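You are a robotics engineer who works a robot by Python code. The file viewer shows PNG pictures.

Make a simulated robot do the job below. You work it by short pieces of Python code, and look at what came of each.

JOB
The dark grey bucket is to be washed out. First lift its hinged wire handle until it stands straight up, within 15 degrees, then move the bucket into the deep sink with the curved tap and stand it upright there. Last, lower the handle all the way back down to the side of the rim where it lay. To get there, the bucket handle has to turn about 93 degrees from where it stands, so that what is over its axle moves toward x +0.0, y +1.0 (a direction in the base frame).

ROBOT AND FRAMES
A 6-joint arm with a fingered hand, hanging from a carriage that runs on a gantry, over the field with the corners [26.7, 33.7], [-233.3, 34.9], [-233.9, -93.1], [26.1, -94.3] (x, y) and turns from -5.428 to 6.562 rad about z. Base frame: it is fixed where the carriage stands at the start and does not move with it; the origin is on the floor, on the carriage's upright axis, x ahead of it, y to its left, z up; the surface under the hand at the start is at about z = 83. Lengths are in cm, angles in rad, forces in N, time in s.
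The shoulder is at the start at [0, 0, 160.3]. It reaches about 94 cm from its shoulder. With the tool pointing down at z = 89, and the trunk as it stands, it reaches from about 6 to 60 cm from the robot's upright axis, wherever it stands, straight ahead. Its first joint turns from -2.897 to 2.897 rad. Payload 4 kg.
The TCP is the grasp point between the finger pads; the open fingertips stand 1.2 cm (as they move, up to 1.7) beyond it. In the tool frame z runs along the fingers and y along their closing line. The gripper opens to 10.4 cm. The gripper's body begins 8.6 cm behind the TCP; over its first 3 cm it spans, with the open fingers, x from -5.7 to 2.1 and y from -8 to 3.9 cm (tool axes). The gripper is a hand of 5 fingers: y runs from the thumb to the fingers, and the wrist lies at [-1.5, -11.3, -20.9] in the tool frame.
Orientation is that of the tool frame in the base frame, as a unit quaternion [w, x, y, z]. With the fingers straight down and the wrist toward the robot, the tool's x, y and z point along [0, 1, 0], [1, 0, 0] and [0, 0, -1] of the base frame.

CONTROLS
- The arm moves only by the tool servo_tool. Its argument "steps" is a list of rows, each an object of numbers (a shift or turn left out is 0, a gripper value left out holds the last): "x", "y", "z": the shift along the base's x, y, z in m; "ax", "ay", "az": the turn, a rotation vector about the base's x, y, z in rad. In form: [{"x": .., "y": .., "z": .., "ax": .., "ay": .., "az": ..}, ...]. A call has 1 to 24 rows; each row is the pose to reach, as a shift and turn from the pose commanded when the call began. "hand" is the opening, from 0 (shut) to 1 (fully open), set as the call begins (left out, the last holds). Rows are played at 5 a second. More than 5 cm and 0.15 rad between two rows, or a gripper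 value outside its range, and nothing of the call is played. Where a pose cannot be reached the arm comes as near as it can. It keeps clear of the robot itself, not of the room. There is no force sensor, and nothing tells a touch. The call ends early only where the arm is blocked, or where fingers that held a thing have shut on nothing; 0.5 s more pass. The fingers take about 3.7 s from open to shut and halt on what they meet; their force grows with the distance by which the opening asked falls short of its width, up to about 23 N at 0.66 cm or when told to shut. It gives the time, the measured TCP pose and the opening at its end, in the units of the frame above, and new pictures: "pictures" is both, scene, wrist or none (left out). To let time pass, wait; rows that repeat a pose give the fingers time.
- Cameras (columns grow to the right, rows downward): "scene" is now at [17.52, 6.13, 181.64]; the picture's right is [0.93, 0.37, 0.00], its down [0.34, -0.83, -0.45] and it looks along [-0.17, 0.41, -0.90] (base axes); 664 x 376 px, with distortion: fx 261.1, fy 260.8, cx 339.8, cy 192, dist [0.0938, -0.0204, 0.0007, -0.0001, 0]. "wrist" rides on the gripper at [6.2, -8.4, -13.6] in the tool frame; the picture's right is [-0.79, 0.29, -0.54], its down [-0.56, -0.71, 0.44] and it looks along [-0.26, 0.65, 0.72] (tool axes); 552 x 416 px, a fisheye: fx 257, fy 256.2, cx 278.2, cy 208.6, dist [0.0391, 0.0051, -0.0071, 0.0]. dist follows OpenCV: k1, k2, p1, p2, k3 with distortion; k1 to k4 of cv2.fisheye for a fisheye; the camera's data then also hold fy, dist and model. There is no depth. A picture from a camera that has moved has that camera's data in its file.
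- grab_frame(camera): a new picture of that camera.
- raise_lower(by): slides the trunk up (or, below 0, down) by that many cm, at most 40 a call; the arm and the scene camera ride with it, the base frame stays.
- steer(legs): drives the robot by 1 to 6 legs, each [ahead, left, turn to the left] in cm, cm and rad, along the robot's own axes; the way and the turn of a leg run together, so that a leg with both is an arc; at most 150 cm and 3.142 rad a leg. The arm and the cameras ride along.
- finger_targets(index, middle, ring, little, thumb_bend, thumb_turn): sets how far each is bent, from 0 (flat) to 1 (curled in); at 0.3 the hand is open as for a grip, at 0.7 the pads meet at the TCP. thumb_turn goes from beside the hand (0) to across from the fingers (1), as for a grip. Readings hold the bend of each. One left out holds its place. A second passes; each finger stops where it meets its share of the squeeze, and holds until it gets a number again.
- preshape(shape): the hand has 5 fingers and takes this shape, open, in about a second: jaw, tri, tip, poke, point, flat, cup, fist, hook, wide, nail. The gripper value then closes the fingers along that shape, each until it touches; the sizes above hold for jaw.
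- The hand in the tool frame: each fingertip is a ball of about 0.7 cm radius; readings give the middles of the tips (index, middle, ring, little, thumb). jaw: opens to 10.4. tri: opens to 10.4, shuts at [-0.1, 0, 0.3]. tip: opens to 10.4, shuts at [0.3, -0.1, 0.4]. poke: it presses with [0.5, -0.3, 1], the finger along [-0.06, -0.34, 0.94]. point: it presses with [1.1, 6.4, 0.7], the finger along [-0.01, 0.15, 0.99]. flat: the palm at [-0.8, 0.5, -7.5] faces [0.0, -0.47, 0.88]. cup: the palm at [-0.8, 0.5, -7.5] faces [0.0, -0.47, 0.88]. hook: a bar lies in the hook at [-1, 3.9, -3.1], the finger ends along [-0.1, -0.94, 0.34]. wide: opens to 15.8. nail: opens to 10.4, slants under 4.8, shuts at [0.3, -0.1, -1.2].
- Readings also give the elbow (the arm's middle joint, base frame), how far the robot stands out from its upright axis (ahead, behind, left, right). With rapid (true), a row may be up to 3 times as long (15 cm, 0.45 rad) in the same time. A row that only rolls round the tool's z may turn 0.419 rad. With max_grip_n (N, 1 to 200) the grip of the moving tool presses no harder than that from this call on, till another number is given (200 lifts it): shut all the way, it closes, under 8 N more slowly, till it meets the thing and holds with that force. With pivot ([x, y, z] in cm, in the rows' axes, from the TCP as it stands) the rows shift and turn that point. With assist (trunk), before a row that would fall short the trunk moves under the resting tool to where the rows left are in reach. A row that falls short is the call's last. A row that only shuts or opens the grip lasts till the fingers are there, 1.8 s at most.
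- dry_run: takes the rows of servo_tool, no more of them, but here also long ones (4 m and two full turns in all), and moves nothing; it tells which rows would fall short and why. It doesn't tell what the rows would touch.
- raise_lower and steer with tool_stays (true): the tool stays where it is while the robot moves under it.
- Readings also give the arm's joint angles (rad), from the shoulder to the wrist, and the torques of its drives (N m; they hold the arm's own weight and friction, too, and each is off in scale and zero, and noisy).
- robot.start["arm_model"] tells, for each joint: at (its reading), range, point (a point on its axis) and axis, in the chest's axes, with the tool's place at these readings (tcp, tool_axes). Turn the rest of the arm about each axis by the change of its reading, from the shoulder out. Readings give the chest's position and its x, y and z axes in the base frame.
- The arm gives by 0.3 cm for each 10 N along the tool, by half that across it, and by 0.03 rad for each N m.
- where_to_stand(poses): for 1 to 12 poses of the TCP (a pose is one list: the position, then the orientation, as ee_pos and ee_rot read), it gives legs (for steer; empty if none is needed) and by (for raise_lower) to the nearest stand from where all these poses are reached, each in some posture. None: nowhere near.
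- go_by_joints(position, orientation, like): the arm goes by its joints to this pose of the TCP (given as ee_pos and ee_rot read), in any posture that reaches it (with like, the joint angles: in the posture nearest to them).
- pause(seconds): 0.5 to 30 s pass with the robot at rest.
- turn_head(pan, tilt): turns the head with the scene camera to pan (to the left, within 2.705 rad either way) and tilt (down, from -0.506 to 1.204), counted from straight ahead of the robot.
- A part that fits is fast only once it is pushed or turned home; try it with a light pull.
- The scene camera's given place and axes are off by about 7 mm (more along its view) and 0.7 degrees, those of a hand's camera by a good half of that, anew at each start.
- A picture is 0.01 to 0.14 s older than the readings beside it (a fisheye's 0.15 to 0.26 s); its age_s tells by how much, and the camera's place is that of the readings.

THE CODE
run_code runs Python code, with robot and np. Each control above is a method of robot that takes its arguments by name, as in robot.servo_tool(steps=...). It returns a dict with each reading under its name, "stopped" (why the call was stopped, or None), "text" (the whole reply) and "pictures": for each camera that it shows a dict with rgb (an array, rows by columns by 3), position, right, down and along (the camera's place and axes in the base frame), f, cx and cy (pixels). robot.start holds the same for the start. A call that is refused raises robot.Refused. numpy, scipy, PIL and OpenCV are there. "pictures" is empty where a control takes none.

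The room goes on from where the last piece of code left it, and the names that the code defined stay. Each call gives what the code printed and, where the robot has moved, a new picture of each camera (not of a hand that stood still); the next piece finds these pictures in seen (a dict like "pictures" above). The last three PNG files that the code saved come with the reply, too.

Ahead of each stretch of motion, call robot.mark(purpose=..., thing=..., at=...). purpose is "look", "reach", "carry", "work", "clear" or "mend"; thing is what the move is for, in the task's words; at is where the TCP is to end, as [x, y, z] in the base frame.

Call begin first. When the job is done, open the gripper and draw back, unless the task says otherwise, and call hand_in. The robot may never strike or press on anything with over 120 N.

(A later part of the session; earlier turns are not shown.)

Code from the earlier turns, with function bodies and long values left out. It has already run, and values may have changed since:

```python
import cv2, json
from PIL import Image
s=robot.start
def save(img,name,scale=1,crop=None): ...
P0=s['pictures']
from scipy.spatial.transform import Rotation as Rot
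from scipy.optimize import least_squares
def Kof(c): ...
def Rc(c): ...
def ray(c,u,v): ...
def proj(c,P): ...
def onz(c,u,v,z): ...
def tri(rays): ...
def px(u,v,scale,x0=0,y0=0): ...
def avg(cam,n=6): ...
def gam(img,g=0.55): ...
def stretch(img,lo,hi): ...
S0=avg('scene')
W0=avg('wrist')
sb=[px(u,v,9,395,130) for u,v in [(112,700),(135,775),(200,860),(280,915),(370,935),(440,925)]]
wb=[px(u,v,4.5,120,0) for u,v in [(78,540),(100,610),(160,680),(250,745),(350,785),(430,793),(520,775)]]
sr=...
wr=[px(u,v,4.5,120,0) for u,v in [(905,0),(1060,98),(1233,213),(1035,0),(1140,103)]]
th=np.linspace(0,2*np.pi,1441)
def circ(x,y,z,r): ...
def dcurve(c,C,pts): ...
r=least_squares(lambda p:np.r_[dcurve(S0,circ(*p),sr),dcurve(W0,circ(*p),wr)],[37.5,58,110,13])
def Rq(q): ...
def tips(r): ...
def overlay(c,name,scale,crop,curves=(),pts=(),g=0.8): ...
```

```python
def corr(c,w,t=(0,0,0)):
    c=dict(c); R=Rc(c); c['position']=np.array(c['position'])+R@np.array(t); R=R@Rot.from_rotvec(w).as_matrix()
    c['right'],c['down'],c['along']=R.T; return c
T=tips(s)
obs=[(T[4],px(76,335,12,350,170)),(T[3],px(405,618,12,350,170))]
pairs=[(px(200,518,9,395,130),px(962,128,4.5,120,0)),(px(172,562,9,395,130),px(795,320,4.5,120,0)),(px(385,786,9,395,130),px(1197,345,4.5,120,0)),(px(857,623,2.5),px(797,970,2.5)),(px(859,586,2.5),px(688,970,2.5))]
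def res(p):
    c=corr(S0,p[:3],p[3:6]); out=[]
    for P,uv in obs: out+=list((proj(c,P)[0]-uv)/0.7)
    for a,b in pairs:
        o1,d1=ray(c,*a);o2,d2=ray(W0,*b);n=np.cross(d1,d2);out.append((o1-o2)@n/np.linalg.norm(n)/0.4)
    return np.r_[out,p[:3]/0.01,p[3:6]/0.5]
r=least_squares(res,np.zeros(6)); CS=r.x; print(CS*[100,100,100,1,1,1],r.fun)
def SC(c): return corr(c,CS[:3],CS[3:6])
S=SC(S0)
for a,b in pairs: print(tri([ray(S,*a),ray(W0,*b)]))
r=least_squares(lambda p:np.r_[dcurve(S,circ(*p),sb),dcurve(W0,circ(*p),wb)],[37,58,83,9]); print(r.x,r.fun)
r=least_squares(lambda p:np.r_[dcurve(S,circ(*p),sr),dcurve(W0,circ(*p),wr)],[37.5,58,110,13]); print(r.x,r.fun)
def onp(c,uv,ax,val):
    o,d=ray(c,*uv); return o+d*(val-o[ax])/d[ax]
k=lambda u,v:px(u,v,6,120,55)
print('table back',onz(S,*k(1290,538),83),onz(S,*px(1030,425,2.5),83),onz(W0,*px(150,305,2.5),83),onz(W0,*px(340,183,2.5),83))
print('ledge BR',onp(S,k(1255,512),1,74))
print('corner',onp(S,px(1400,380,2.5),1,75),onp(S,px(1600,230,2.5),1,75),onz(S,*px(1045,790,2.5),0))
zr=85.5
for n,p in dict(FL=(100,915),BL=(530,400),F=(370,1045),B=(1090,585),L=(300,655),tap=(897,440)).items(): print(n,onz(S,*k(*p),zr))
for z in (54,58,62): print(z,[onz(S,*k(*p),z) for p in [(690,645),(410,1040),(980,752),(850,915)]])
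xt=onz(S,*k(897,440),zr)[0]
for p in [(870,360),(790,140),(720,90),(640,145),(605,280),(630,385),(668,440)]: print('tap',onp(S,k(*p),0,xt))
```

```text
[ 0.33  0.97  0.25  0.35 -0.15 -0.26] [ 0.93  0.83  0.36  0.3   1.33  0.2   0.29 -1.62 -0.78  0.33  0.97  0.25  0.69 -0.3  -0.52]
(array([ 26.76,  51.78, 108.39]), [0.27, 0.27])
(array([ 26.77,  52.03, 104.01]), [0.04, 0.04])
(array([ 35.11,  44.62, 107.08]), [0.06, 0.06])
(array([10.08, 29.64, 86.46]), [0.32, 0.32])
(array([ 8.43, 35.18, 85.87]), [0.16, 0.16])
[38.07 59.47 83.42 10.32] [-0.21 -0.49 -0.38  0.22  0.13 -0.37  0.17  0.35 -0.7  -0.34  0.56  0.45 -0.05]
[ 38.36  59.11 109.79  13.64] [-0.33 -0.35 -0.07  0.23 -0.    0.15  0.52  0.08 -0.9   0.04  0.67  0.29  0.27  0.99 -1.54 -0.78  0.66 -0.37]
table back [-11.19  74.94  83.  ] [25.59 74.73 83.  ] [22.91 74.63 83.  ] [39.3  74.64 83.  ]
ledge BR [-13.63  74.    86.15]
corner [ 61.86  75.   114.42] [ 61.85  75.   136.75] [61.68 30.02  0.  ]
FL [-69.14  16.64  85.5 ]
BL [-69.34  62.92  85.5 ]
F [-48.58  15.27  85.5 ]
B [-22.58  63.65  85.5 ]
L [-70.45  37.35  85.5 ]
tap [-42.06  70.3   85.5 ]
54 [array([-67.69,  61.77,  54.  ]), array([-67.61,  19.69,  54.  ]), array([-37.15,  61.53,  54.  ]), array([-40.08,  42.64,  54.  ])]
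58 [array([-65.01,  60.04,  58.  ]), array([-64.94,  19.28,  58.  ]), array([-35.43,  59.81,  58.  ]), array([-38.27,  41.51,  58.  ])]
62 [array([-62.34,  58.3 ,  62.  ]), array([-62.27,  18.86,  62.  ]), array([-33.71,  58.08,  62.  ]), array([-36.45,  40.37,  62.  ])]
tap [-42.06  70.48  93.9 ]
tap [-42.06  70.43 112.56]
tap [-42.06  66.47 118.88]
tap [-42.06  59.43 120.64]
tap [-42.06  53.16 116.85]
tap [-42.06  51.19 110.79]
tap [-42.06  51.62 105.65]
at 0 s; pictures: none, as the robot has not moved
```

```python
AM=s['arm_model']; JI=[0,1,3,4,5,6]
def fk(q):
    R=np.eye(3);t=np.zeros(3);pts=[]
    for i in JI:
        a=np.array(AM['axis'][i]);a/=np.linalg.norm(a);p=np.array(AM['point'][i])
        pts.append(R@p+t)
        Ri=Rot.from_rotvec(a*(q[i]-AM['at'][i])).as_matrix()
        t=R@(p-Ri@p)+t;R=R@Ri
    return R@np.array(AM['tcp'])+t,R@np.array(AM['tool_axes']).T,np.array(pts)
lo=np.array([AM['range'][i][0] for i in JI]);hi=np.array([AM['range'][i][1] for i in JI])
def full(x): q=np.zeros(7);q[JI]=x;return q
def ik(P,R,chest,q0):
    def f(x):
        p,M,_=fk(full(x)); return np.r_[p+chest-P,30*Rot.from_matrix(M@R.as_matrix().T).as_rotvec()]
    r=least_squares(f,np.clip(np.array(q0)[JI],lo+1e-4,hi-1e-4),bounds=(lo,hi)); return full(r.x),np.linalg.norm(r.fun)
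def ori(phi,yaw=0):
    f=np.radians(phi); z=np.array([0,np.cos(f),-np.sin(f)]); y=np.array([0,np.sin(f),np.cos(f)])
    return Rot.from_euler('z',yaw,degrees=True)*Rot.from_matrix(np.array([np.cross(y,z),y,z]).T)
for chest in ([0,0,160.4],[15,0,160.4],[22,-5,160.4]):
    q=s['joint angles'];print(chest)
    for P,ph,yw in [([22,38,105],75,-60),([32,37,111],60,-30),([38.8,40,113],45,0),([38.8,46.5,108],45,0),([38.6,49,118],45,0),([38.4,59,122],90,0),([38.4,57,133],90,0),([20,40,134],90,0),([0,36,134],90,0),([-20,34,134],90,0),([-42,34,134],90,0)]:
        q,e=ik(np.array(P),ori(ph,yw),np.array(chest),q);print(P,ph,q,round(e,2),'elbow',fk(q)[2][2]+chest)
for chest in ([-40,-22,160.4],[-60,-22,160.4],[-60,-22,148],[-30,-22,160.4]):
    print(chest);q=[-1.5,.5,0,1,0,-1,0]
    for P,ph,yw in [([-42,33,134],90,0),([-42,33,115],90,0),([-42,39,94],90,0),([-42,25,85],85,0),([-42,24,80],85,0)]:
        q,e=ik(np.array(P),ori(ph,yw),np.array(chest),q);print(P,ph,q,round(e,2),'elbow',fk(q)[2][2]+chest)
# thumb / index outline in tool frame
R0=Rq(s['ee_rot']);p0=np.array(s['ee_pos'])
def intool(c,uv,x,p,R):
    o,d=ray(c,*uv);o=R.inv().apply(o-p);d=R.inv().apply(d);return o+d*(x-o[0])/d[0]
for uv in [(603,880),(655,845),(750,780),(880,650)]: print('thumb',[intool(W0,px(*uv,2.5),x,p0,R0) for x in (0,0.7)])
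for uv in [(714,485),(740,468),(780,442),(900,385)]: print('index',intool(W0,px(*uv,2.5),1.1,p0,R0))
```

```text
[0, 0, 160.4]
[22, 38, 105] 75 [-1.51 -0.09  0.    1.78  1.07 -0.72 -0.13] 0.0 elbow [  0.02   0.41 122.63]
[32, 37, 111] 60 [-0.54 -0.15  0.    1.87 -0.54 -0.53  0.08] 0.0 elbow [ -1.74  -1.05 122.68]
[38.8, 40, 113] 45 [-0.23  0.38  0.    1.07 -1.33 -0.11 -0.12] 0.0 elbow [ 16.9    3.94 126.84]
[38.8, 46.5, 108] 45 [-0.38  0.56  0.    0.54 -1.17  0.04 -0.43] 0.0 elbow [ 21.62   8.55 130.62]
[38.6, 49, 118] 45 [-0.43  0.44  0.    1.15 -1.14 -0.15  0.02] 0.0 elbow [ 17.7    8.11 128.03]
[38.4, 59, 122] 90 [-0.77  0.95  0.    0.79 -1.01 -1.03  0.24] 0.0 elbow [ 23.62  22.78 141.68]
[38.4, 57, 133] 90 [-0.72  1.12  0.    0.87 -1.47 -1.1   0.72] 0.07 elbow [ 26.51  23.46 147.23]
[20, 40, 134] 90 [-0.79  0.2   0.    2.23 -1.47 -1.13  0.96] 15.18 elbow [  7.96   8.05 124.36]
[0, 36, 134] 90 [-1.53  0.14  0.    2.57  0.06 -2.01 -0.09] 4.06 elbow [  0.35   8.8  123.67]
[-20, 34, 134] 90 [-2.03  0.15  0.    2.53 -0.49 -2.01  0.8 ] 5.54 elbow [ -4.14   8.4  123.8 ]
[-42, 34, 134] 90 [-2.4   0.56  0.    1.91 -0.84 -2.01  1.46] 6.8 elbow [-16.99  15.57 130.47]
[15, 0, 160.4]
[22, 38, 105] 75 [-2.   -0.06  0.    1.71  1.47 -0.68 -0.06] 2.61 elbow [ 14.34   1.43 122.66]
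[32, 37, 111] 60 [-1.23 -0.43  0.    2.08  0.19 -0.48 -0.02] 0.0 elbow [ 10.98 -11.44 124.62]
[38.8, 40, 113] 45 [-0.35 -0.04  0.    1.64 -1.22 -0.15  0.03] 0.0 elbow [ 17.17   0.8  122.7 ]
[38.8, 46.5, 108] 45 [-0.56  0.06  0.    1.34 -1.   -0.05 -0.14] 0.0 elbow [ 20.22   3.29 123.13]
[38.6, 49, 118] 45 [-0.63  0.07  0.    1.68 -0.97 -0.25  0.15] 0.0 elbow [ 20.26   3.82 123.19]
[38.4, 59, 122] 90 [-0.95  0.72  0.    1.3  -1.32 -1.2   0.78] 0.0 elbow [ 31.15  22.5  134.72]
[38.4, 57, 133] 90 [-0.95  0.88  0.    1.28 -1.47 -1.22  0.97] 5.99 elbow [ 33.22  25.5  139.32]
[20, 40, 134] 90 [-1.42  0.21  0.    2.5   0.19 -2.01 -0.29] 2.96 elbow [ 16.77  11.44 124.44]
[0, 36, 134] 90 [-1.9   0.15  0.    2.55 -0.37 -2.01  0.6 ] 4.41 elbow [ 11.94   8.82 123.8 ]
[-20, 34, 134] 90 [-2.3   0.4   0.    2.16 -0.73 -2.01  1.25] 6.97 elbow [  2.97  13.47 127.22]
[-42, 34, 134] 90 [-2.58  1.14  0.    0.86 -1.47 -2.01  2.35] 3.45 elbow [-15.16  19.08 148.03]
[22, -5, 160.4]
[22, 38, 105] 75 [-2.1   0.13  0.    1.45  1.47 -0.67  0.06] 4.14 elbow [ 17.67   2.39 123.61]
[32, 37, 111] 60 [-1.75 -0.3   0.    2.    0.74 -0.5  -0.09] 0.0 elbow [ 23.3  -12.37 123.37]
[38.8, 40, 113] 45 [-0.66 -0.14  0.    1.74 -0.91 -0.16  0.02] 0.0 elbow [ 20.89  -5.87 122.65]
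[38.8, 46.5, 108] 45 [-0.85  0.01  0.    1.42 -0.71 -0.03 -0.09] 0.0 elbow [ 24.61  -2.01 122.83]
[38.6, 49, 118] 45 [-0.91  0.03  0.    1.72 -0.69 -0.28  0.12] 0.0 elbow [ 25.02  -1.13 122.95]
[38.4, 59, 122] 90 [-1.12  0.71  0.    1.28 -1.01 -1.26  0.62] 0.0 elbow [ 33.86  19.77 134.47]
[38.4, 57, 133] 90 [-1.1   0.92  0.    1.25 -1.47 -1.3   1.09] 3.53 elbow [ 36.53  23.72 140.63]
[20, 40, 134] 90 [-1.58  0.33  0.    2.36 -0.01 -2.01  0.02] 1.48 elbow [ 21.83  10.79 126.09]
[0, 36, 134] 90 [-2.01  0.35  0.    2.29 -0.52 -2.01  0.82] 3.76 elbow [ 14.98   9.79 126.35]
[-20, 34, 134] 90 [-2.35  0.66  0.    1.77 -0.89 -2.01  1.48] 4.69 elbow [  3.83  13.46 132.91]
[-42, 34, 134] 90 [-2.57  1.18  0.    0.85 -1.47 -2.01  2.36] 7.11 elbow [ -8.45  14.52 149.5 ]
[-40, -22, 160.4]
[-42, 33, 134] 90 [-1.58  0.54  0.    2.01 -0.02 -1.91  0.02] 0.0 elbow [-40.2    0.52 130.08]
[-42, 33, 115] 90 [-1.6   0.25  0.    1.78  0.09 -1.38 -0.07] 0.0 elbow [-40.36  -9.03 124.92]
[-42, 39, 94] 90 [-1.58  0.46  0.    0.81  0.01 -0.62  0.  ] 0.0 elbow [-40.23  -2.1  128.29]
[-42, 25, 85] 85 [-1.59  0.09  0.    1.    0.01 -0.35  0.01] 0.0 elbow [-40.12 -15.05 123.27]
[-42, 24, 80] 85 [-1.59  0.21  0.    0.63  0.01 -0.1   0.01] 0.0 elbow [-40.21 -10.64 124.37]
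[-60, -22, 160.4]
[-42, 33, 134] 90 [-1.24  0.65  0.    1.84  0.6  -1.92 -0.84] 0.0 elbow [-51.75   2.29 132.67]
[-42, 33, 115] 90 [-1.34  0.54  0.    1.58  1.47 -1.67 -1.66] 5.18 elbow [-54.82   0.09 130.2 ]
[-42, 39, 94] 90 [-1.16  0.73  0.    0.3  -0.27 -0.41 -0.23] 0.0 elbow [-48.84   3.49 134.85]
[-42, 25, 85] 85 [-0.97  0.3   0.    0.69 -0.41 -0.32 -0.34] 0.0 elbow [-51.74  -9.98 125.55]
[-42, 24, 80] 85 [-0.97  0.46  0.    0.22 -0.37 -0.03 -0.46] 1.62 elbow [-48.68  -5.37 128.43]
[-60, -22, 148]
[-42, 33, 134] 90 [-1.24  0.84  0.    1.83  0.4  -2.01 -0.62] 3.84 elbow [-50.05   6.93 125.84]
[-42, 33, 115] 90 [-1.28  0.57  0.    1.76  0.92 -1.79 -1.14] 0.0 elbow [-53.27   0.57 118.46]
[-42, 39, 94] 90 [-1.13  0.51  0.    1.12 -0.47 -0.97  0.04] 0.0 elbow [-50.81  -2.53 116.96]
[-42, 25, 85] 85 [-0.94  0.12  0.    1.37 -0.58 -0.77 -0.07] 0.0 elbow [-55.18 -15.43 111.11]
[-42, 24, 80] 85 [-0.93  0.13  0.    1.2  -0.51 -0.63 -0.18] 0.0 elbow [-54.94 -15.15 111.2 ]
[-30, -22, 160.4]
[-42, 33, 134] 90 [-1.75  0.57  0.    1.96 -0.33 -1.91  0.45] 0.0 elbow [-34.21   1.1  130.81]
[-42, 33, 115] 90 [-1.95  0.36  0.    1.67  0.98 -1.3  -0.65] 0.0 elbow [-36.25  -6.41 126.56]
[-42, 39, 94] 90 [-1.81  0.51  0.    0.71  0.17 -0.58  0.09] 0.0 elbow [-35.03  -0.94 129.44]
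[-42, 25, 85] 85 [-1.93  0.14  0.    0.92  0.25 -0.35  0.18] 0.0 elbow [-33.17 -13.46 123.74]
[-42, 24, 80] 85 [-1.93  0.31  0.    0.46  0.24 -0.06  0.26] 0.0 elbow [-35.3   -8.06 125.69]
thumb [array([ 0.  , -6.36,  0.53]), array([ 0.7 , -6.6 , -1.06])]
thumb [array([ 0.  , -5.52, -1.35]), array([ 0.7 , -5.86, -2.72])]
thumb [array([ 0.  , -4.36, -4.11]), array([ 0.7 , -4.83, -5.18])]
thumb [array([ 0.  , -2.48, -6.94]), array([ 0.7 , -3.15, -7.68])]
index [1.1  6.03 0.52]
index [ 1.1   5.68 -1.06]
index [ 1.1   5.21 -3.14]
index [ 1.1   3.25 -7.86]
at 0 s; pictures: none, as the robot has not moved
```

```python
poses=[([38.8,39,113],35),([38.8,46.5,108],35),([38.6,50,119],45),([38.4,59,122],85),([38.4,58,132],85)]
for cz in (160.4,164.4):
  for cx_ in (0,12,22):
    for cy_ in (0,-6,-12):
        chest=np.array([cx_,cy_,cz]);q=[-.8,.2,0,1.2,-.7,0,0];Q=[];E=[]
        for P,ph in poses:
            q,e=ik(np.array(P),ori(ph),chest,q);Q.append(q);E.append(e)
        Q=np.array(Q);print(chest,'err %.2f'%max(E),'elbow min %.2f'%Q[:,3].min(),'J5',Q[:,4],'J6',Q[:,5])
```

```text
[  0.    0.  160.4] err 2.02 elbow min 0.30 J5 [-1.41 -1.25 -1.13 -1.03 -1.39] J6 [ 0.09  0.24 -0.16 -0.96 -1.03]
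[  0.   -6.  160.4] err 3.10 elbow min 0.30 J5 [-1.28 -1.1  -1.   -0.73 -1.04] J6 [ 0.15  0.29 -0.12 -0.83 -1.  ]
[  0.  -12.  160.4] err 4.62 elbow min 0.14 J5 [-1.2  -0.95 -0.89 -0.5  -0.62] J6 [ 0.27  0.33 -0.04 -0.66 -0.79]
[ 12.    0.  160.4] err 3.18 elbow min 1.01 J5 [-1.32 -1.13 -1.   -1.21 -1.47] J6 [ 0.07  0.2  -0.25 -1.1  -1.13]
[ 12.   -6.  160.4] err 0.00 elbow min 0.85 J5 [-1.13 -0.99 -0.86 -0.89 -1.35] J6 [ 0.1   0.27 -0.24 -1.07 -1.15]
[ 12.  -12.  160.4] err 0.00 elbow min 0.52 J5 [-0.98 -0.91 -0.74 -0.6  -0.93] J6 [ 0.13  0.4  -0.2  -0.94 -1.12]
[ 22.    0.  160.4] err 4.75 elbow min 1.34 J5 [-1.19 -0.92 -0.79 -1.26 -1.47] J6 [ 0.08  0.21 -0.3  -1.21 -1.24]
[ 22.   -6.  160.4] err 0.65 elbow min 1.22 J5 [-0.94 -0.75 -0.65 -0.87 -1.47] J6 [ 0.1   0.25 -0.3  -1.19 -1.26]
[ 22.  -12.  160.4] err 0.00 elbow min 1.04 J5 [-0.76 -0.63 -0.54 -0.55 -1.02] J6 [ 0.11  0.31 -0.28 -1.09 -1.25]
[  0.    0.  164.4] err 4.18 elbow min 0.29 J5 [-1.43 -1.2  -1.11 -0.91 -1.27] J6 [ 0.14  0.25 -0.09 -0.9  -1.02]
[  0.   -6.  164.4] err 5.25 elbow min 0.16 J5 [-1.3  -1.05 -0.99 -0.59 -0.94] J6 [ 0.22  0.31 -0.03 -0.64 -0.96]
[  0.  -12.  164.4] err 6.75 elbow min 0.15 J5 [-1.15 -0.9  -0.9  -0.47 -0.58] J6 [ 0.28  0.35  0.15 -0.61 -0.74]
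[ 12.    0.  164.4] err 1.08 elbow min 0.60 J5 [-1.33 -1.2  -0.98 -1.03 -1.47] J6 [ 0.11  0.31 -0.17 -1.06 -1.12]
[ 12.   -6.  164.4] err 0.57 elbow min 0.33 J5 [-1.16 -1.09 -0.84 -0.75 -1.19] J6 [ 0.17  0.43 -0.15 -1.   -1.13]
[ 12.  -12.  164.4] err 2.03 elbow min 0.31 J5 [-1.01 -0.91 -0.73 -0.51 -0.81] J6 [ 0.22  0.48 -0.1  -0.84 -1.07]
[ 22.    0.  164.4] err 2.50 elbow min 1.11 J5 [-1.21 -0.96 -0.77 -0.98 -1.47] J6 [ 0.14  0.31 -0.21 -1.17 -1.23]
[ 22.   -6.  164.4] err 0.00 elbow min 0.97 J5 [-0.96 -0.8  -0.63 -0.68 -1.3 ] J6 [ 0.18  0.38 -0.2  -1.12 -1.25]
[ 22.  -12.  164.4] err 0.00 elbow min 0.73 J5 [-0.78 -0.7  -0.53 -0.45 -0.83] J6 [ 0.22  0.47 -0.17 -1.01 -1.21]
at 0 s; pictures: none, as the robot has not moved
```

```python
robot.mark(purpose='look',thing='the way to the dark grey bucket',at=s['ee_pos'])
r=robot.turn_head(pan=0.0,tilt=0.4)
print(r['text'])
```

```text
clock: 2.3
ee_pos: [15.23, 45.63, 98.14]
ee_rot: [-0.001, 0.707, 0.707, 0.0]
grip_width: 10.36
shape: jaw
bend: [0.3, 0.3, 0.3, 0.3, 0.3, 0.98]
fingertips: [[1.1, 5.7, 0.3], [-1.04, 5.82, 0.48], [-3.13, 5.92, 0.01], [-5.58, 5.5, -1.84], [0.03, -5.92, 0.17]]
joint angles: [-1.658, 0.426, 0.0, 0.953, 1.405, -0.918, 0.319]
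joint torques: [0.93, 15.9, 0.61, 6.38, 0.44, 0.96, -0.06]
elbow: [-1.74, 18.95, 127.67]
trunk travel left (down, up): [-55.3, 4.5]
robot x, y, heading: [-0.24, -0.17, 0.007]
stands out: [30.4, 9.4, 53.5, 9.4]
chest position: [-0.03, 0.01, 160.38]
chest axes: [[1.0, 0.0, 0.0], [0.0, 1.0, 0.0], [0.0, 0.0, 1.0]]
head pan, tilt: [0.0, 0.4]
at 2 s; pictures: scene, wrist
```

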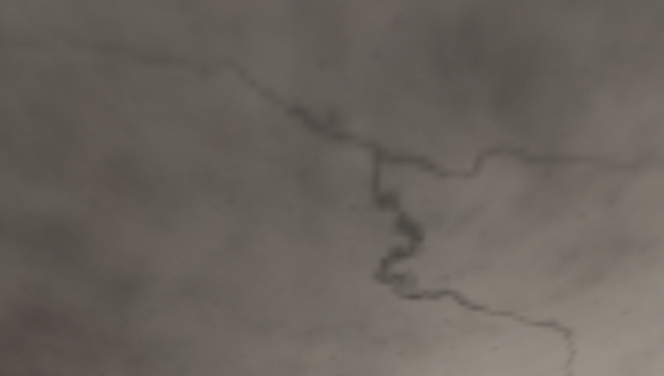

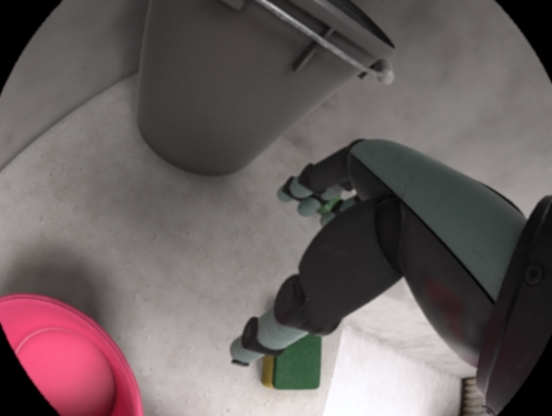

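```python
robot.mark(purpose='reach',thing='bucket handle',at=[35,32.5,102])
r=robot.turn_head(pan=1.7,tilt=0.9)
S1a=r['pictures']['scene']
r=robot.steer(legs=[[20,-13.2,0]])
print(r['stopped'],r['ee_pos'])
W1a=avg('wrist',3)
r=robot.raise_lower(by=4)
print(r['text'])
S1=avg('scene');W1=avg('wrist',4)
print(S1['position'],W1['position'])
save(gam(S1['rgb'],.7),'a.png',2.5)
save(gam(W1['rgb'],.8),'b.png',2.5)
save(gam(W1a['rgb'],.8),'c.png',2.5)
```

```text
None [34.92, 32.54, 98.05]
clock: 7.5
ee_pos: [35.06, 32.7, 102.11]
ee_rot: [-0.001, 0.707, 0.707, 0.0]
grip_width: 10.36
shape: jaw
bend: [0.3, 0.3, 0.3, 0.3, 0.3, 0.98]
fingertips: [[1.1, 5.7, 0.3], [-1.04, 5.82, 0.48], [-3.13, 5.92, 0.01], [-5.58, 5.5, -1.84], [0.03, -5.92, 0.17]]
joint angles: [-1.66, 0.426, 0.0, 0.953, 1.407, -0.918, 0.318]
joint torques: [1.12, 15.46, 0.11, 5.94, 0.39, 0.89, 0.0]
elbow: [17.84, 5.37, 131.72]
trunk travel left (down, up): [-59.3, 0.5]
robot x, y, heading: [19.9, -12.95, 0.002]
stands out: [26.3, 9.4, 53.6, 9.4]
chest position: [19.83, -13.16, 164.26]
chest axes: [[1.0, 0.0, 0.0], [0.0, 1.0, 0.0], [0.0, 0.0, 1.0]]
head pan, tilt: [1.7, 0.899]
[ 38.77  -5.07 187.16] [ 26.66  38.82 115.62]
at 7 s; pictures: scene, wrist, a.png, b.png, c.png
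```

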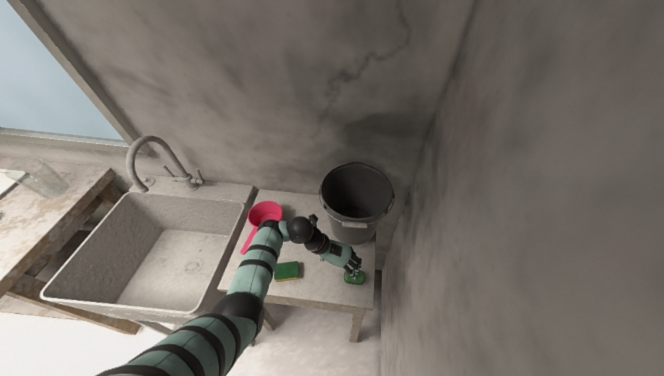

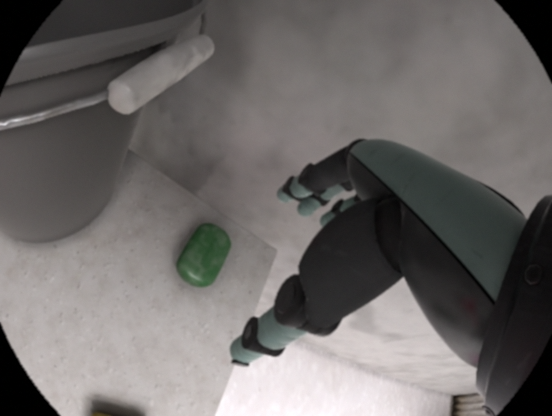

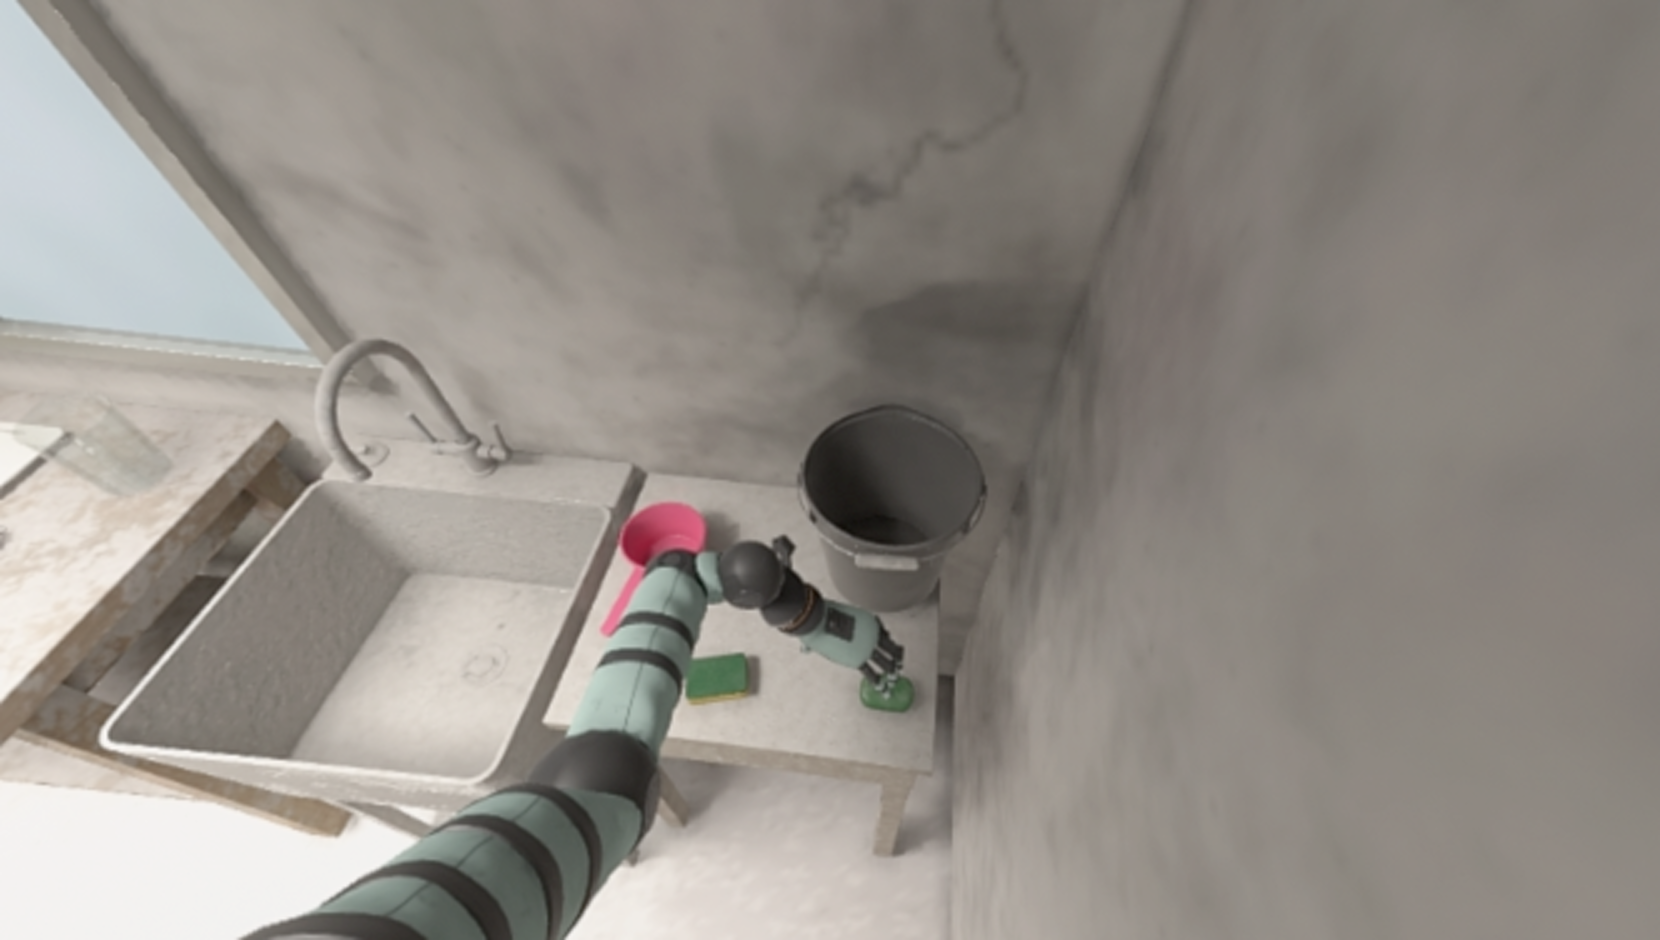

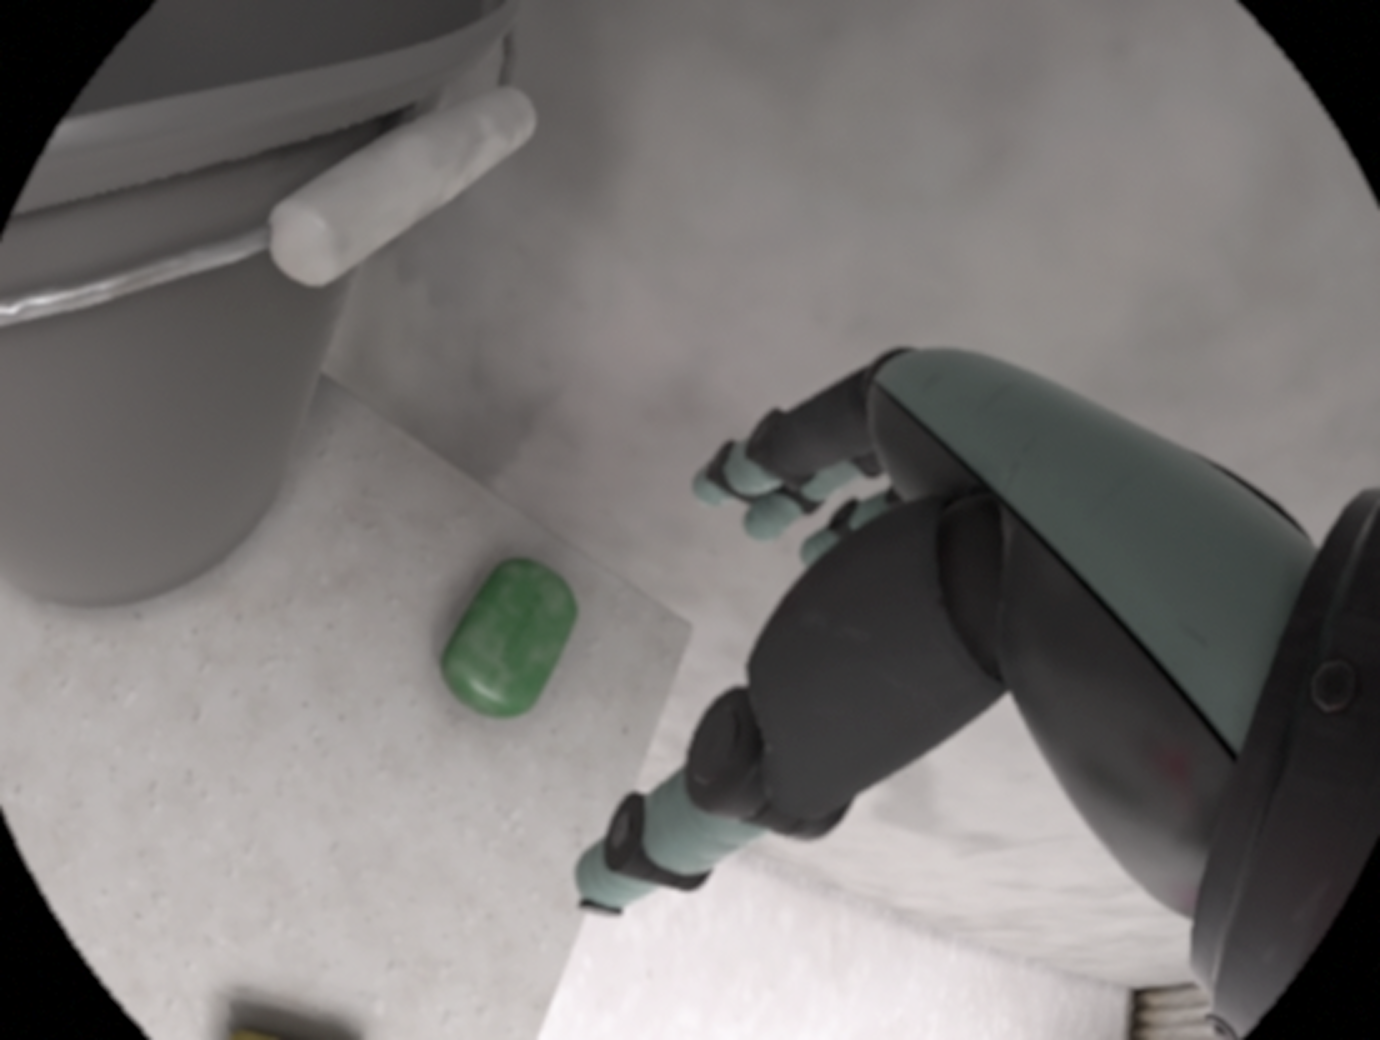

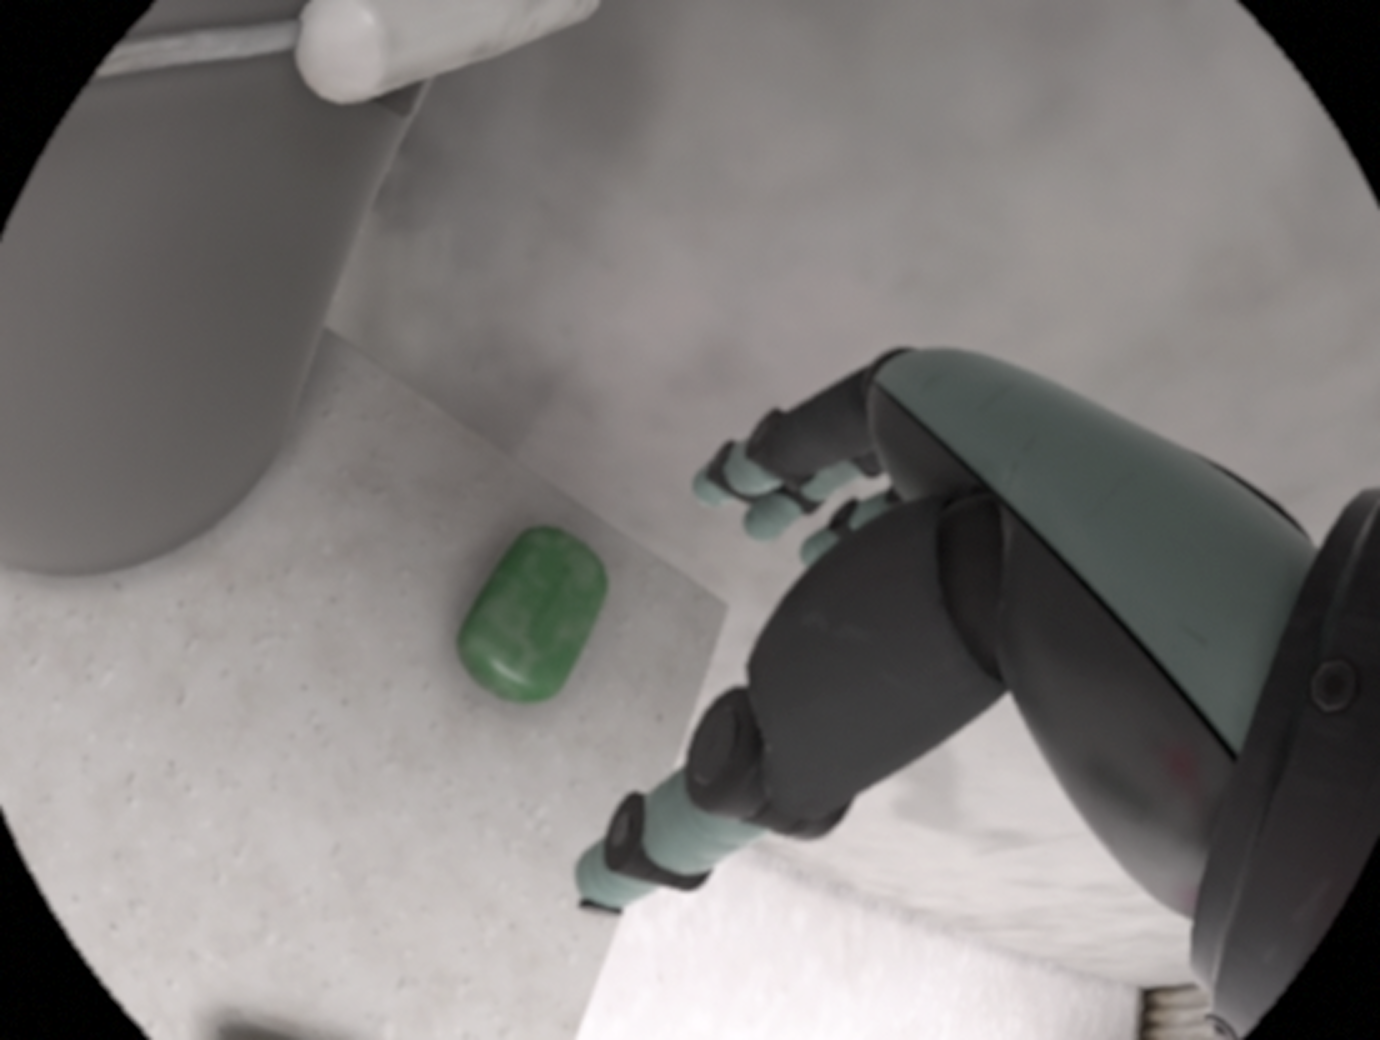

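```python
T1=SC(S1); h=lambda u,v:px(u,v,2.5)
A,e=tri([ray(W1,*h(306,245)),ray(W1a,*h(340,50)),ray(W0,*px(1199,347,4.5,120,0))]);print('grip end A',A,e)
print(' w scene',tri([ray(W1,*h(306,245)),ray(W1a,*h(340,50)),ray(W0,*px(1199,347,4.5,120,0)),ray(T1,*h(857,560))]))
B,e=tri([ray(W1,*h(510,116)),ray(W0,*px(1187,290,4.5,120,0))]);print('grip end B',B,e)
print(' w scene',tri([ray(W1,*h(510,116)),ray(W0,*px(1187,290,4.5,120,0)),ray(T1,*h(916,564))]),onz(W1,*h(510,116),A[2]))
d1=ray(W1,*h(287,200))[1];d2=ray(W1,*h(330,284))[1];print('dia',np.arccos(d1@d2)*np.linalg.norm(A-W1['position']))
print('table corner',tri([ray(W1,*h(692,625)),ray(W1a,*h(728,603)),ray(T1,*h(932,764)),ray(S,*h(1107,767))]))
for n,a,b in [('FL',k(100,915),h(108,737)),('BL',k(530,400),h(320,484)),('floorBL',k(690,645),h(412,574)),('tapbase',k(897,440),h(481,465)),('spout',k(668,440),h(364,473)),('ledgeBR',k(1255,512),h(632,464)),('spot',k(873,821),h(501,625))]:
    print(n,tri([ray(S,*a),ray(T1,*b)]))
for n,p in dict(FL=(108,737),FR=(483,778),BR=(609,510),BL=(320,484),F=(300,763),R=(553,640),B=(480,494),L=(215,603)).items(): print(n,onz(T1,*h(*p),86))
wb1=[h(*p) for p in [(30,595),(100,607),(170,590),(230,550),(275,495)]]
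wr1=[h(*p) for p in [(70,118),(200,93),(330,66),(440,36),(490,15)]]
r=least_squares(lambda p:np.r_[dcurve(W1,circ(*p),wb1),dcurve(W0,circ(*p),wb)],[37,58,83,9]); print('foot',r.x,r.fun);foot=r.x
r=least_squares(lambda p:np.r_[dcurve(S,circ(*p),sr),dcurve(W0,circ(*p),wr)/2,dcurve(W1,circ(*p),wr1)/3],[37.5,58,110,13]); print('rim',r.x,r.fun);rim=r.x
overlay(T1,'a.png',10,(310,150,405,250),[circ(*rim),circ(*foot)],[A,B],g=.6)
save(gam(S1['rgb'],.6),'b.png',10,(310,150,405,250))
```

```text
grip end A [ 34.27  44.76 107.12] [0.13, 0.17, 0.13]
 w scene (array([ 34.43,  44.74, 107.02]), [0.02, 0.24, 0.2, 0.22])
grip end B [ 41.6   44.6  107.27] [0.31, 0.31]
 w scene (array([ 42.73,  44.74, 107.  ]), [0.42, 0.56, 0.32]) [ 42.41  45.06 107.12]
dia 1.7647830637446615
table corner (array([48.31, 25.05, 83.47]), [0.17, 0.24, 0.21, 0.28])
FL (array([-69.7 ,  16.67,  84.92]), [0.04, 0.04])
BL (array([-69.41,  62.85,  85.46]), [0.1, 0.1])
floorBL (array([-65.93,  60.53,  56.68]), [0.09, 0.09])
tapbase (array([-38.72,  66.79,  90.86]), [0.05, 0.05])
spout (array([-38.58,  49.  , 110.08]), [0.02, 0.02])
ledgeBR (array([-13.05,  72.85,  87.88]), [0.06, 0.06])
spot (array([-41.26,  50.47,  57.13]), [0.03, 0.03])
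FL [-68.59  16.42  86.  ]
FR [-15.01  15.73  86.  ]
BR [-14.54  62.83  86.  ]
BL [-68.86  62.39  86.  ]
F [-40.73  15.41  86.  ]
R [-14.1   36.53  86.  ]
B [-39.49  63.6   86.  ]
L [-69.55  37.4   86.  ]
foot [37.72 59.34 83.84 10.27] [-0.25  0.31  0.3  -0.27  0.05  0.09  0.37 -0.63 -0.32  0.49  0.26 -0.47]
rim [ 38.31  59.23 109.8   13.63] [-0.36 -0.24  0.17  0.58  0.41  0.62  1.    0.24 -0.96 -0.13  0.4   0.14  0.63  0.6  -0.65 -0.32  0.3  -0.2   0.58  0.31 -0.35 -1.14 -1.42]
at 7 s; pictures: a.png, b.png
```

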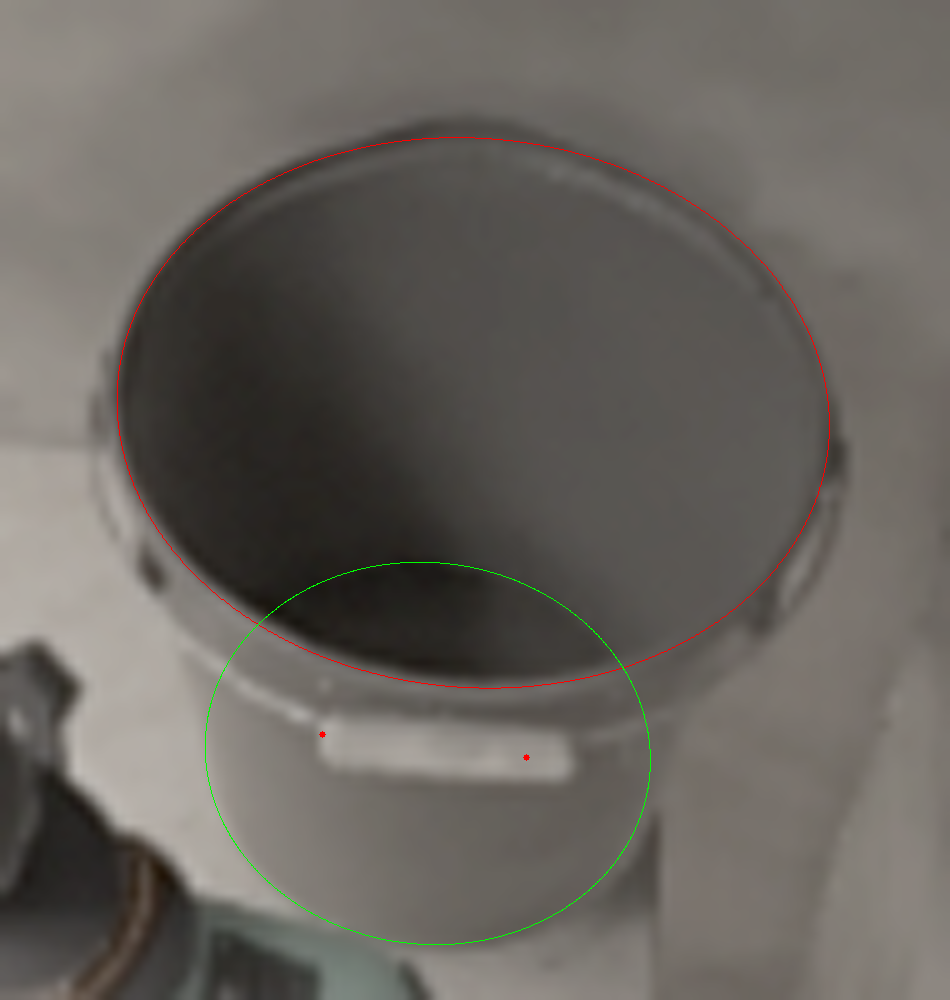

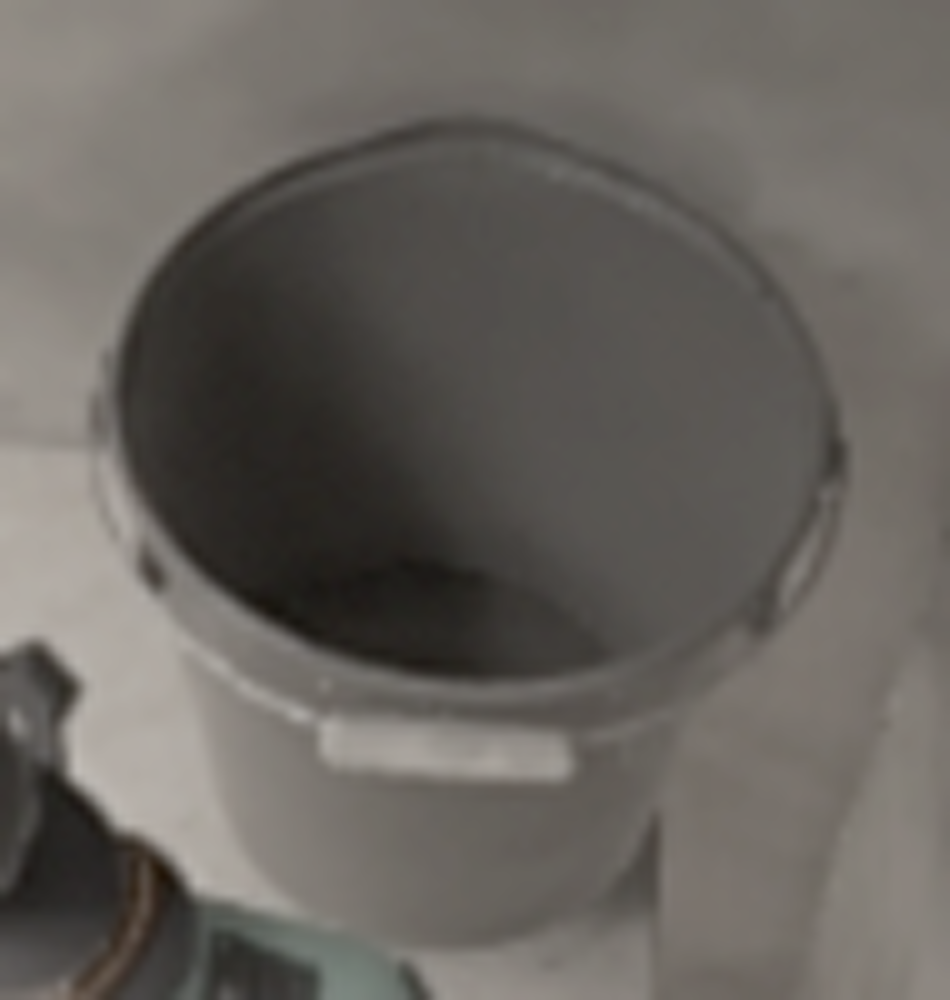

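```python
last=robot.grab_frame(camera='wrist')
print([k_ for k_ in last.keys()])
cmdP=np.array([35.06,32.7,102.11]);cmdR=Rq([-0.001,0.707,0.707,0.0])
def rows_of(path):
    out=[]
    for P,R in path:
        d=(np.array(P)-cmdP)/100;w=(R*cmdR.inv()).as_rotvec()
        out.append(dict(x=float(d[0]),y=float(d[1]),z=float(d[2]),ax=float(w[0]),ay=float(w[1]),az=float(w[2])))
    return out
def show(r):
    print('stopped',r['stopped'],'t',r['clock'],'pos',r['ee_pos'],'cmd',cmdP,'rot err deg',np.degrees((Rq(r['ee_rot'])*cmdR.inv()).as_rotvec()))
    for k_ in ('grip_width','bend','fingertips','joint angles','joint torques','chest position'): print(' ',k_,r[k_])
def go(path,**kw):
    global cmdP,cmdR,last
    r=robot.servo_tool(steps=rows_of(path),**kw); last=r
    if r['stopped'] is None: cmdP=np.array(path[-1][0],float);cmdR=path[-1][1]
    else: print(r['text']); cmdP=np.array(r['ee_pos']);cmdR=Rq(r['ee_rot'])
    show(r); return r
def ease(n,a=0.25):
    t=(np.arange(n)+.5)/n; v=np.minimum(1,np.minimum(t,1-t)/a); return np.cumsum(v)/v.sum()
YAW=1.5; G=np.array([38.65,44.8,107.05])
Rg=ori(35,YAW)
pre=G-Rg.apply([0,-1.5,4.2]); print(pre)
path=[]
for u in ease(18):
    P=cmdP+(pre-cmdP)*np.array([u,u**1.4,1-(1-u)**1.6])
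    path.append((P,ori(90+(35-90)*u,-90+(YAW+90)*u)))
q=[-1.66,0.426,0,0.953,1.407,-0.918,0.318];chest=np.array([19.83,-13.16,164.26])
for P,R in path:
    q,e=ik(P,R,chest,q);print(P,q,round(e,2))
d=robot.dry_run(steps=rows_of(path));print(d['text'])
```

```text
['stopped', 'text', 'taken', 'pictures']
[ 38.72  42.22 110.69]
code11:26: RuntimeWarning: invalid value encountered in scalar power
  P=cmdP+(pre-cmdP)*np.array([u,u**1.4,1-(1-u)**1.6])
[ 35.09  32.71 102.22] [-1.66  0.43  0.    0.96  1.4  -0.91  0.31] 0.0
[ 35.18  32.78 102.56] [-1.67  0.41  0.    0.99  1.4  -0.88  0.27] 0.0
[ 35.33  32.95 103.1 ] [-1.68  0.38  0.    1.04  1.39 -0.84  0.22] 0.0
[ 35.54  33.25 103.84] [-1.7   0.33  0.    1.12  1.37 -0.78  0.17] 0.0
[ 35.81  33.73 104.74] [-1.71  0.27  0.    1.21  1.31 -0.71  0.11] 0.0
[ 36.08  34.29 105.6 ] [-1.71  0.21  0.    1.3   1.22 -0.64  0.07] 0.0
[ 36.35  34.91 106.41] [-1.69  0.14  0.    1.38  1.1  -0.56  0.05] 0.0
[ 36.62  35.59 107.16] [-1.66  0.07  0.    1.45  0.96 -0.49  0.05] 0.0
[ 36.89  36.31 107.86] [-1.6   0.01  0.    1.5   0.79 -0.4   0.05] 0.0
[ 37.16  37.07 108.5 ] [-1.52 -0.03  0.    1.53  0.59 -0.31  0.05] 0.0
[ 37.43  37.88 109.07] [-1.41 -0.06  0.    1.53  0.37 -0.21  0.04] 0.0
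[ 37.7   38.73 109.58] [-1.28 -0.07  0.    1.5   0.13 -0.1   0.02] 0.0
[ 37.97  39.61 110.01] [-1.15 -0.05  0.    1.44 -0.12  0.01 -0.02] 0.0
[ 38.24  40.52 110.36] [-1.02  0.01  0.    1.34 -0.37  0.12 -0.08] 0.0
[ 38.45  41.25 110.56] [-0.93  0.08  0.    1.22 -0.56  0.2  -0.15] 0.0
[ 38.6   41.79 110.65] [-0.88  0.14  0.    1.1  -0.7   0.26 -0.21] 0.0
[ 38.69  42.11 110.68] [-0.85  0.19  0.    1.01 -0.78  0.3  -0.26] 0.0
Traceback (most recent call last):
  File "code11", line 30, in <module>
    q,e=ik(P,R,chest,q);print(P,q,round(e,2))
        ~~^^^^^^^^^^^^^
  File "code6", line 15, in ik
    r=least_squares(f,np.clip(np.array(q0)[JI],lo+1e-4,hi-1e-4),bounds=(lo,hi)); return full(r.x),np.linalg.norm(r.fun)
ValueError: Residuals are not finite in the initial point.
at 7 s; pictures: none, as the robot has not moved
```

```python
def ease(n,a=0.25):
    t=(np.arange(n)+.5)/n; v=np.minimum(1,np.minimum(t,1-t)/a); return np.clip(np.cumsum(v)/v.sum(),0,1)
path=[]
for u in ease(18):
    P=cmdP+(pre-cmdP)*np.array([u,u**1.4,1-(1-u)**1.6])
    path.append((P,ori(90+(35-90)*u,-90+(YAW+90)*u)))
d=robot.dry_run(steps=rows_of(path));print(d['text'])
robot.mark(purpose='reach',thing='bucket handle',at=[38.65,46.7,108.6])
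r=go(path,hand=0.7)
S2=avg('scene',4);W2=avg('wrist',3)
ax_=Rot.from_euler('z',YAW,degrees=True).apply([1,0,0])
overlay(W2,'a.png',2.5,None,[circ(*rim),np.array([G+t*ax_ for t in np.linspace(-4.35,4.35,10)])],tips(r))
overlay(SC(S2),'b.png',8,(300,150,415,275),[circ(*rim)],tips(r),g=.6)
print(tips(r))
```

```text
every row is in reach
fingertips at the last pose, as now bent (base frame): [[37.4, 45.7, 115.3], [39.5, 45.9, 115.3], [41.6, 45.6, 115.5], [44.0, 44.0, 116.2], [38.7, 38.9, 105.7]]
stopped None t 11.6 pos [38.57, 42.13, 110.56] cmd [ 38.72  42.22 110.69] rot err deg [-0.23 -0.13  0.24]
  grip_width 7.38
  bend [0.42, 0.42, 0.42, 0.43, 0.41, 0.99]
  fingertips [[0.87, 4.34, 0.37], [-1.01, 4.36, 0.46], [-3.01, 4.33, 0.0], [-5.15, 4.27, -1.3], [0.02, -4.48, 0.27]]
  joint angles [-0.834, 0.201, 0.0, 0.981, -0.813, 0.309, -0.283]
  joint torques [1.2, 12.49, 0.41, 7.39, -0.49, 1.31, -0.01]
  chest position [19.83, -13.16, 164.27]
[[ 37.61  44.91 113.89]
 [ 39.48  45.05 113.86]
 [ 41.49  44.72 114.1 ]
 [ 43.67  43.69 114.81]
 [ 38.63  39.77 106.74]]
at 12 s; pictures: scene, wrist, a.png, b.png
```

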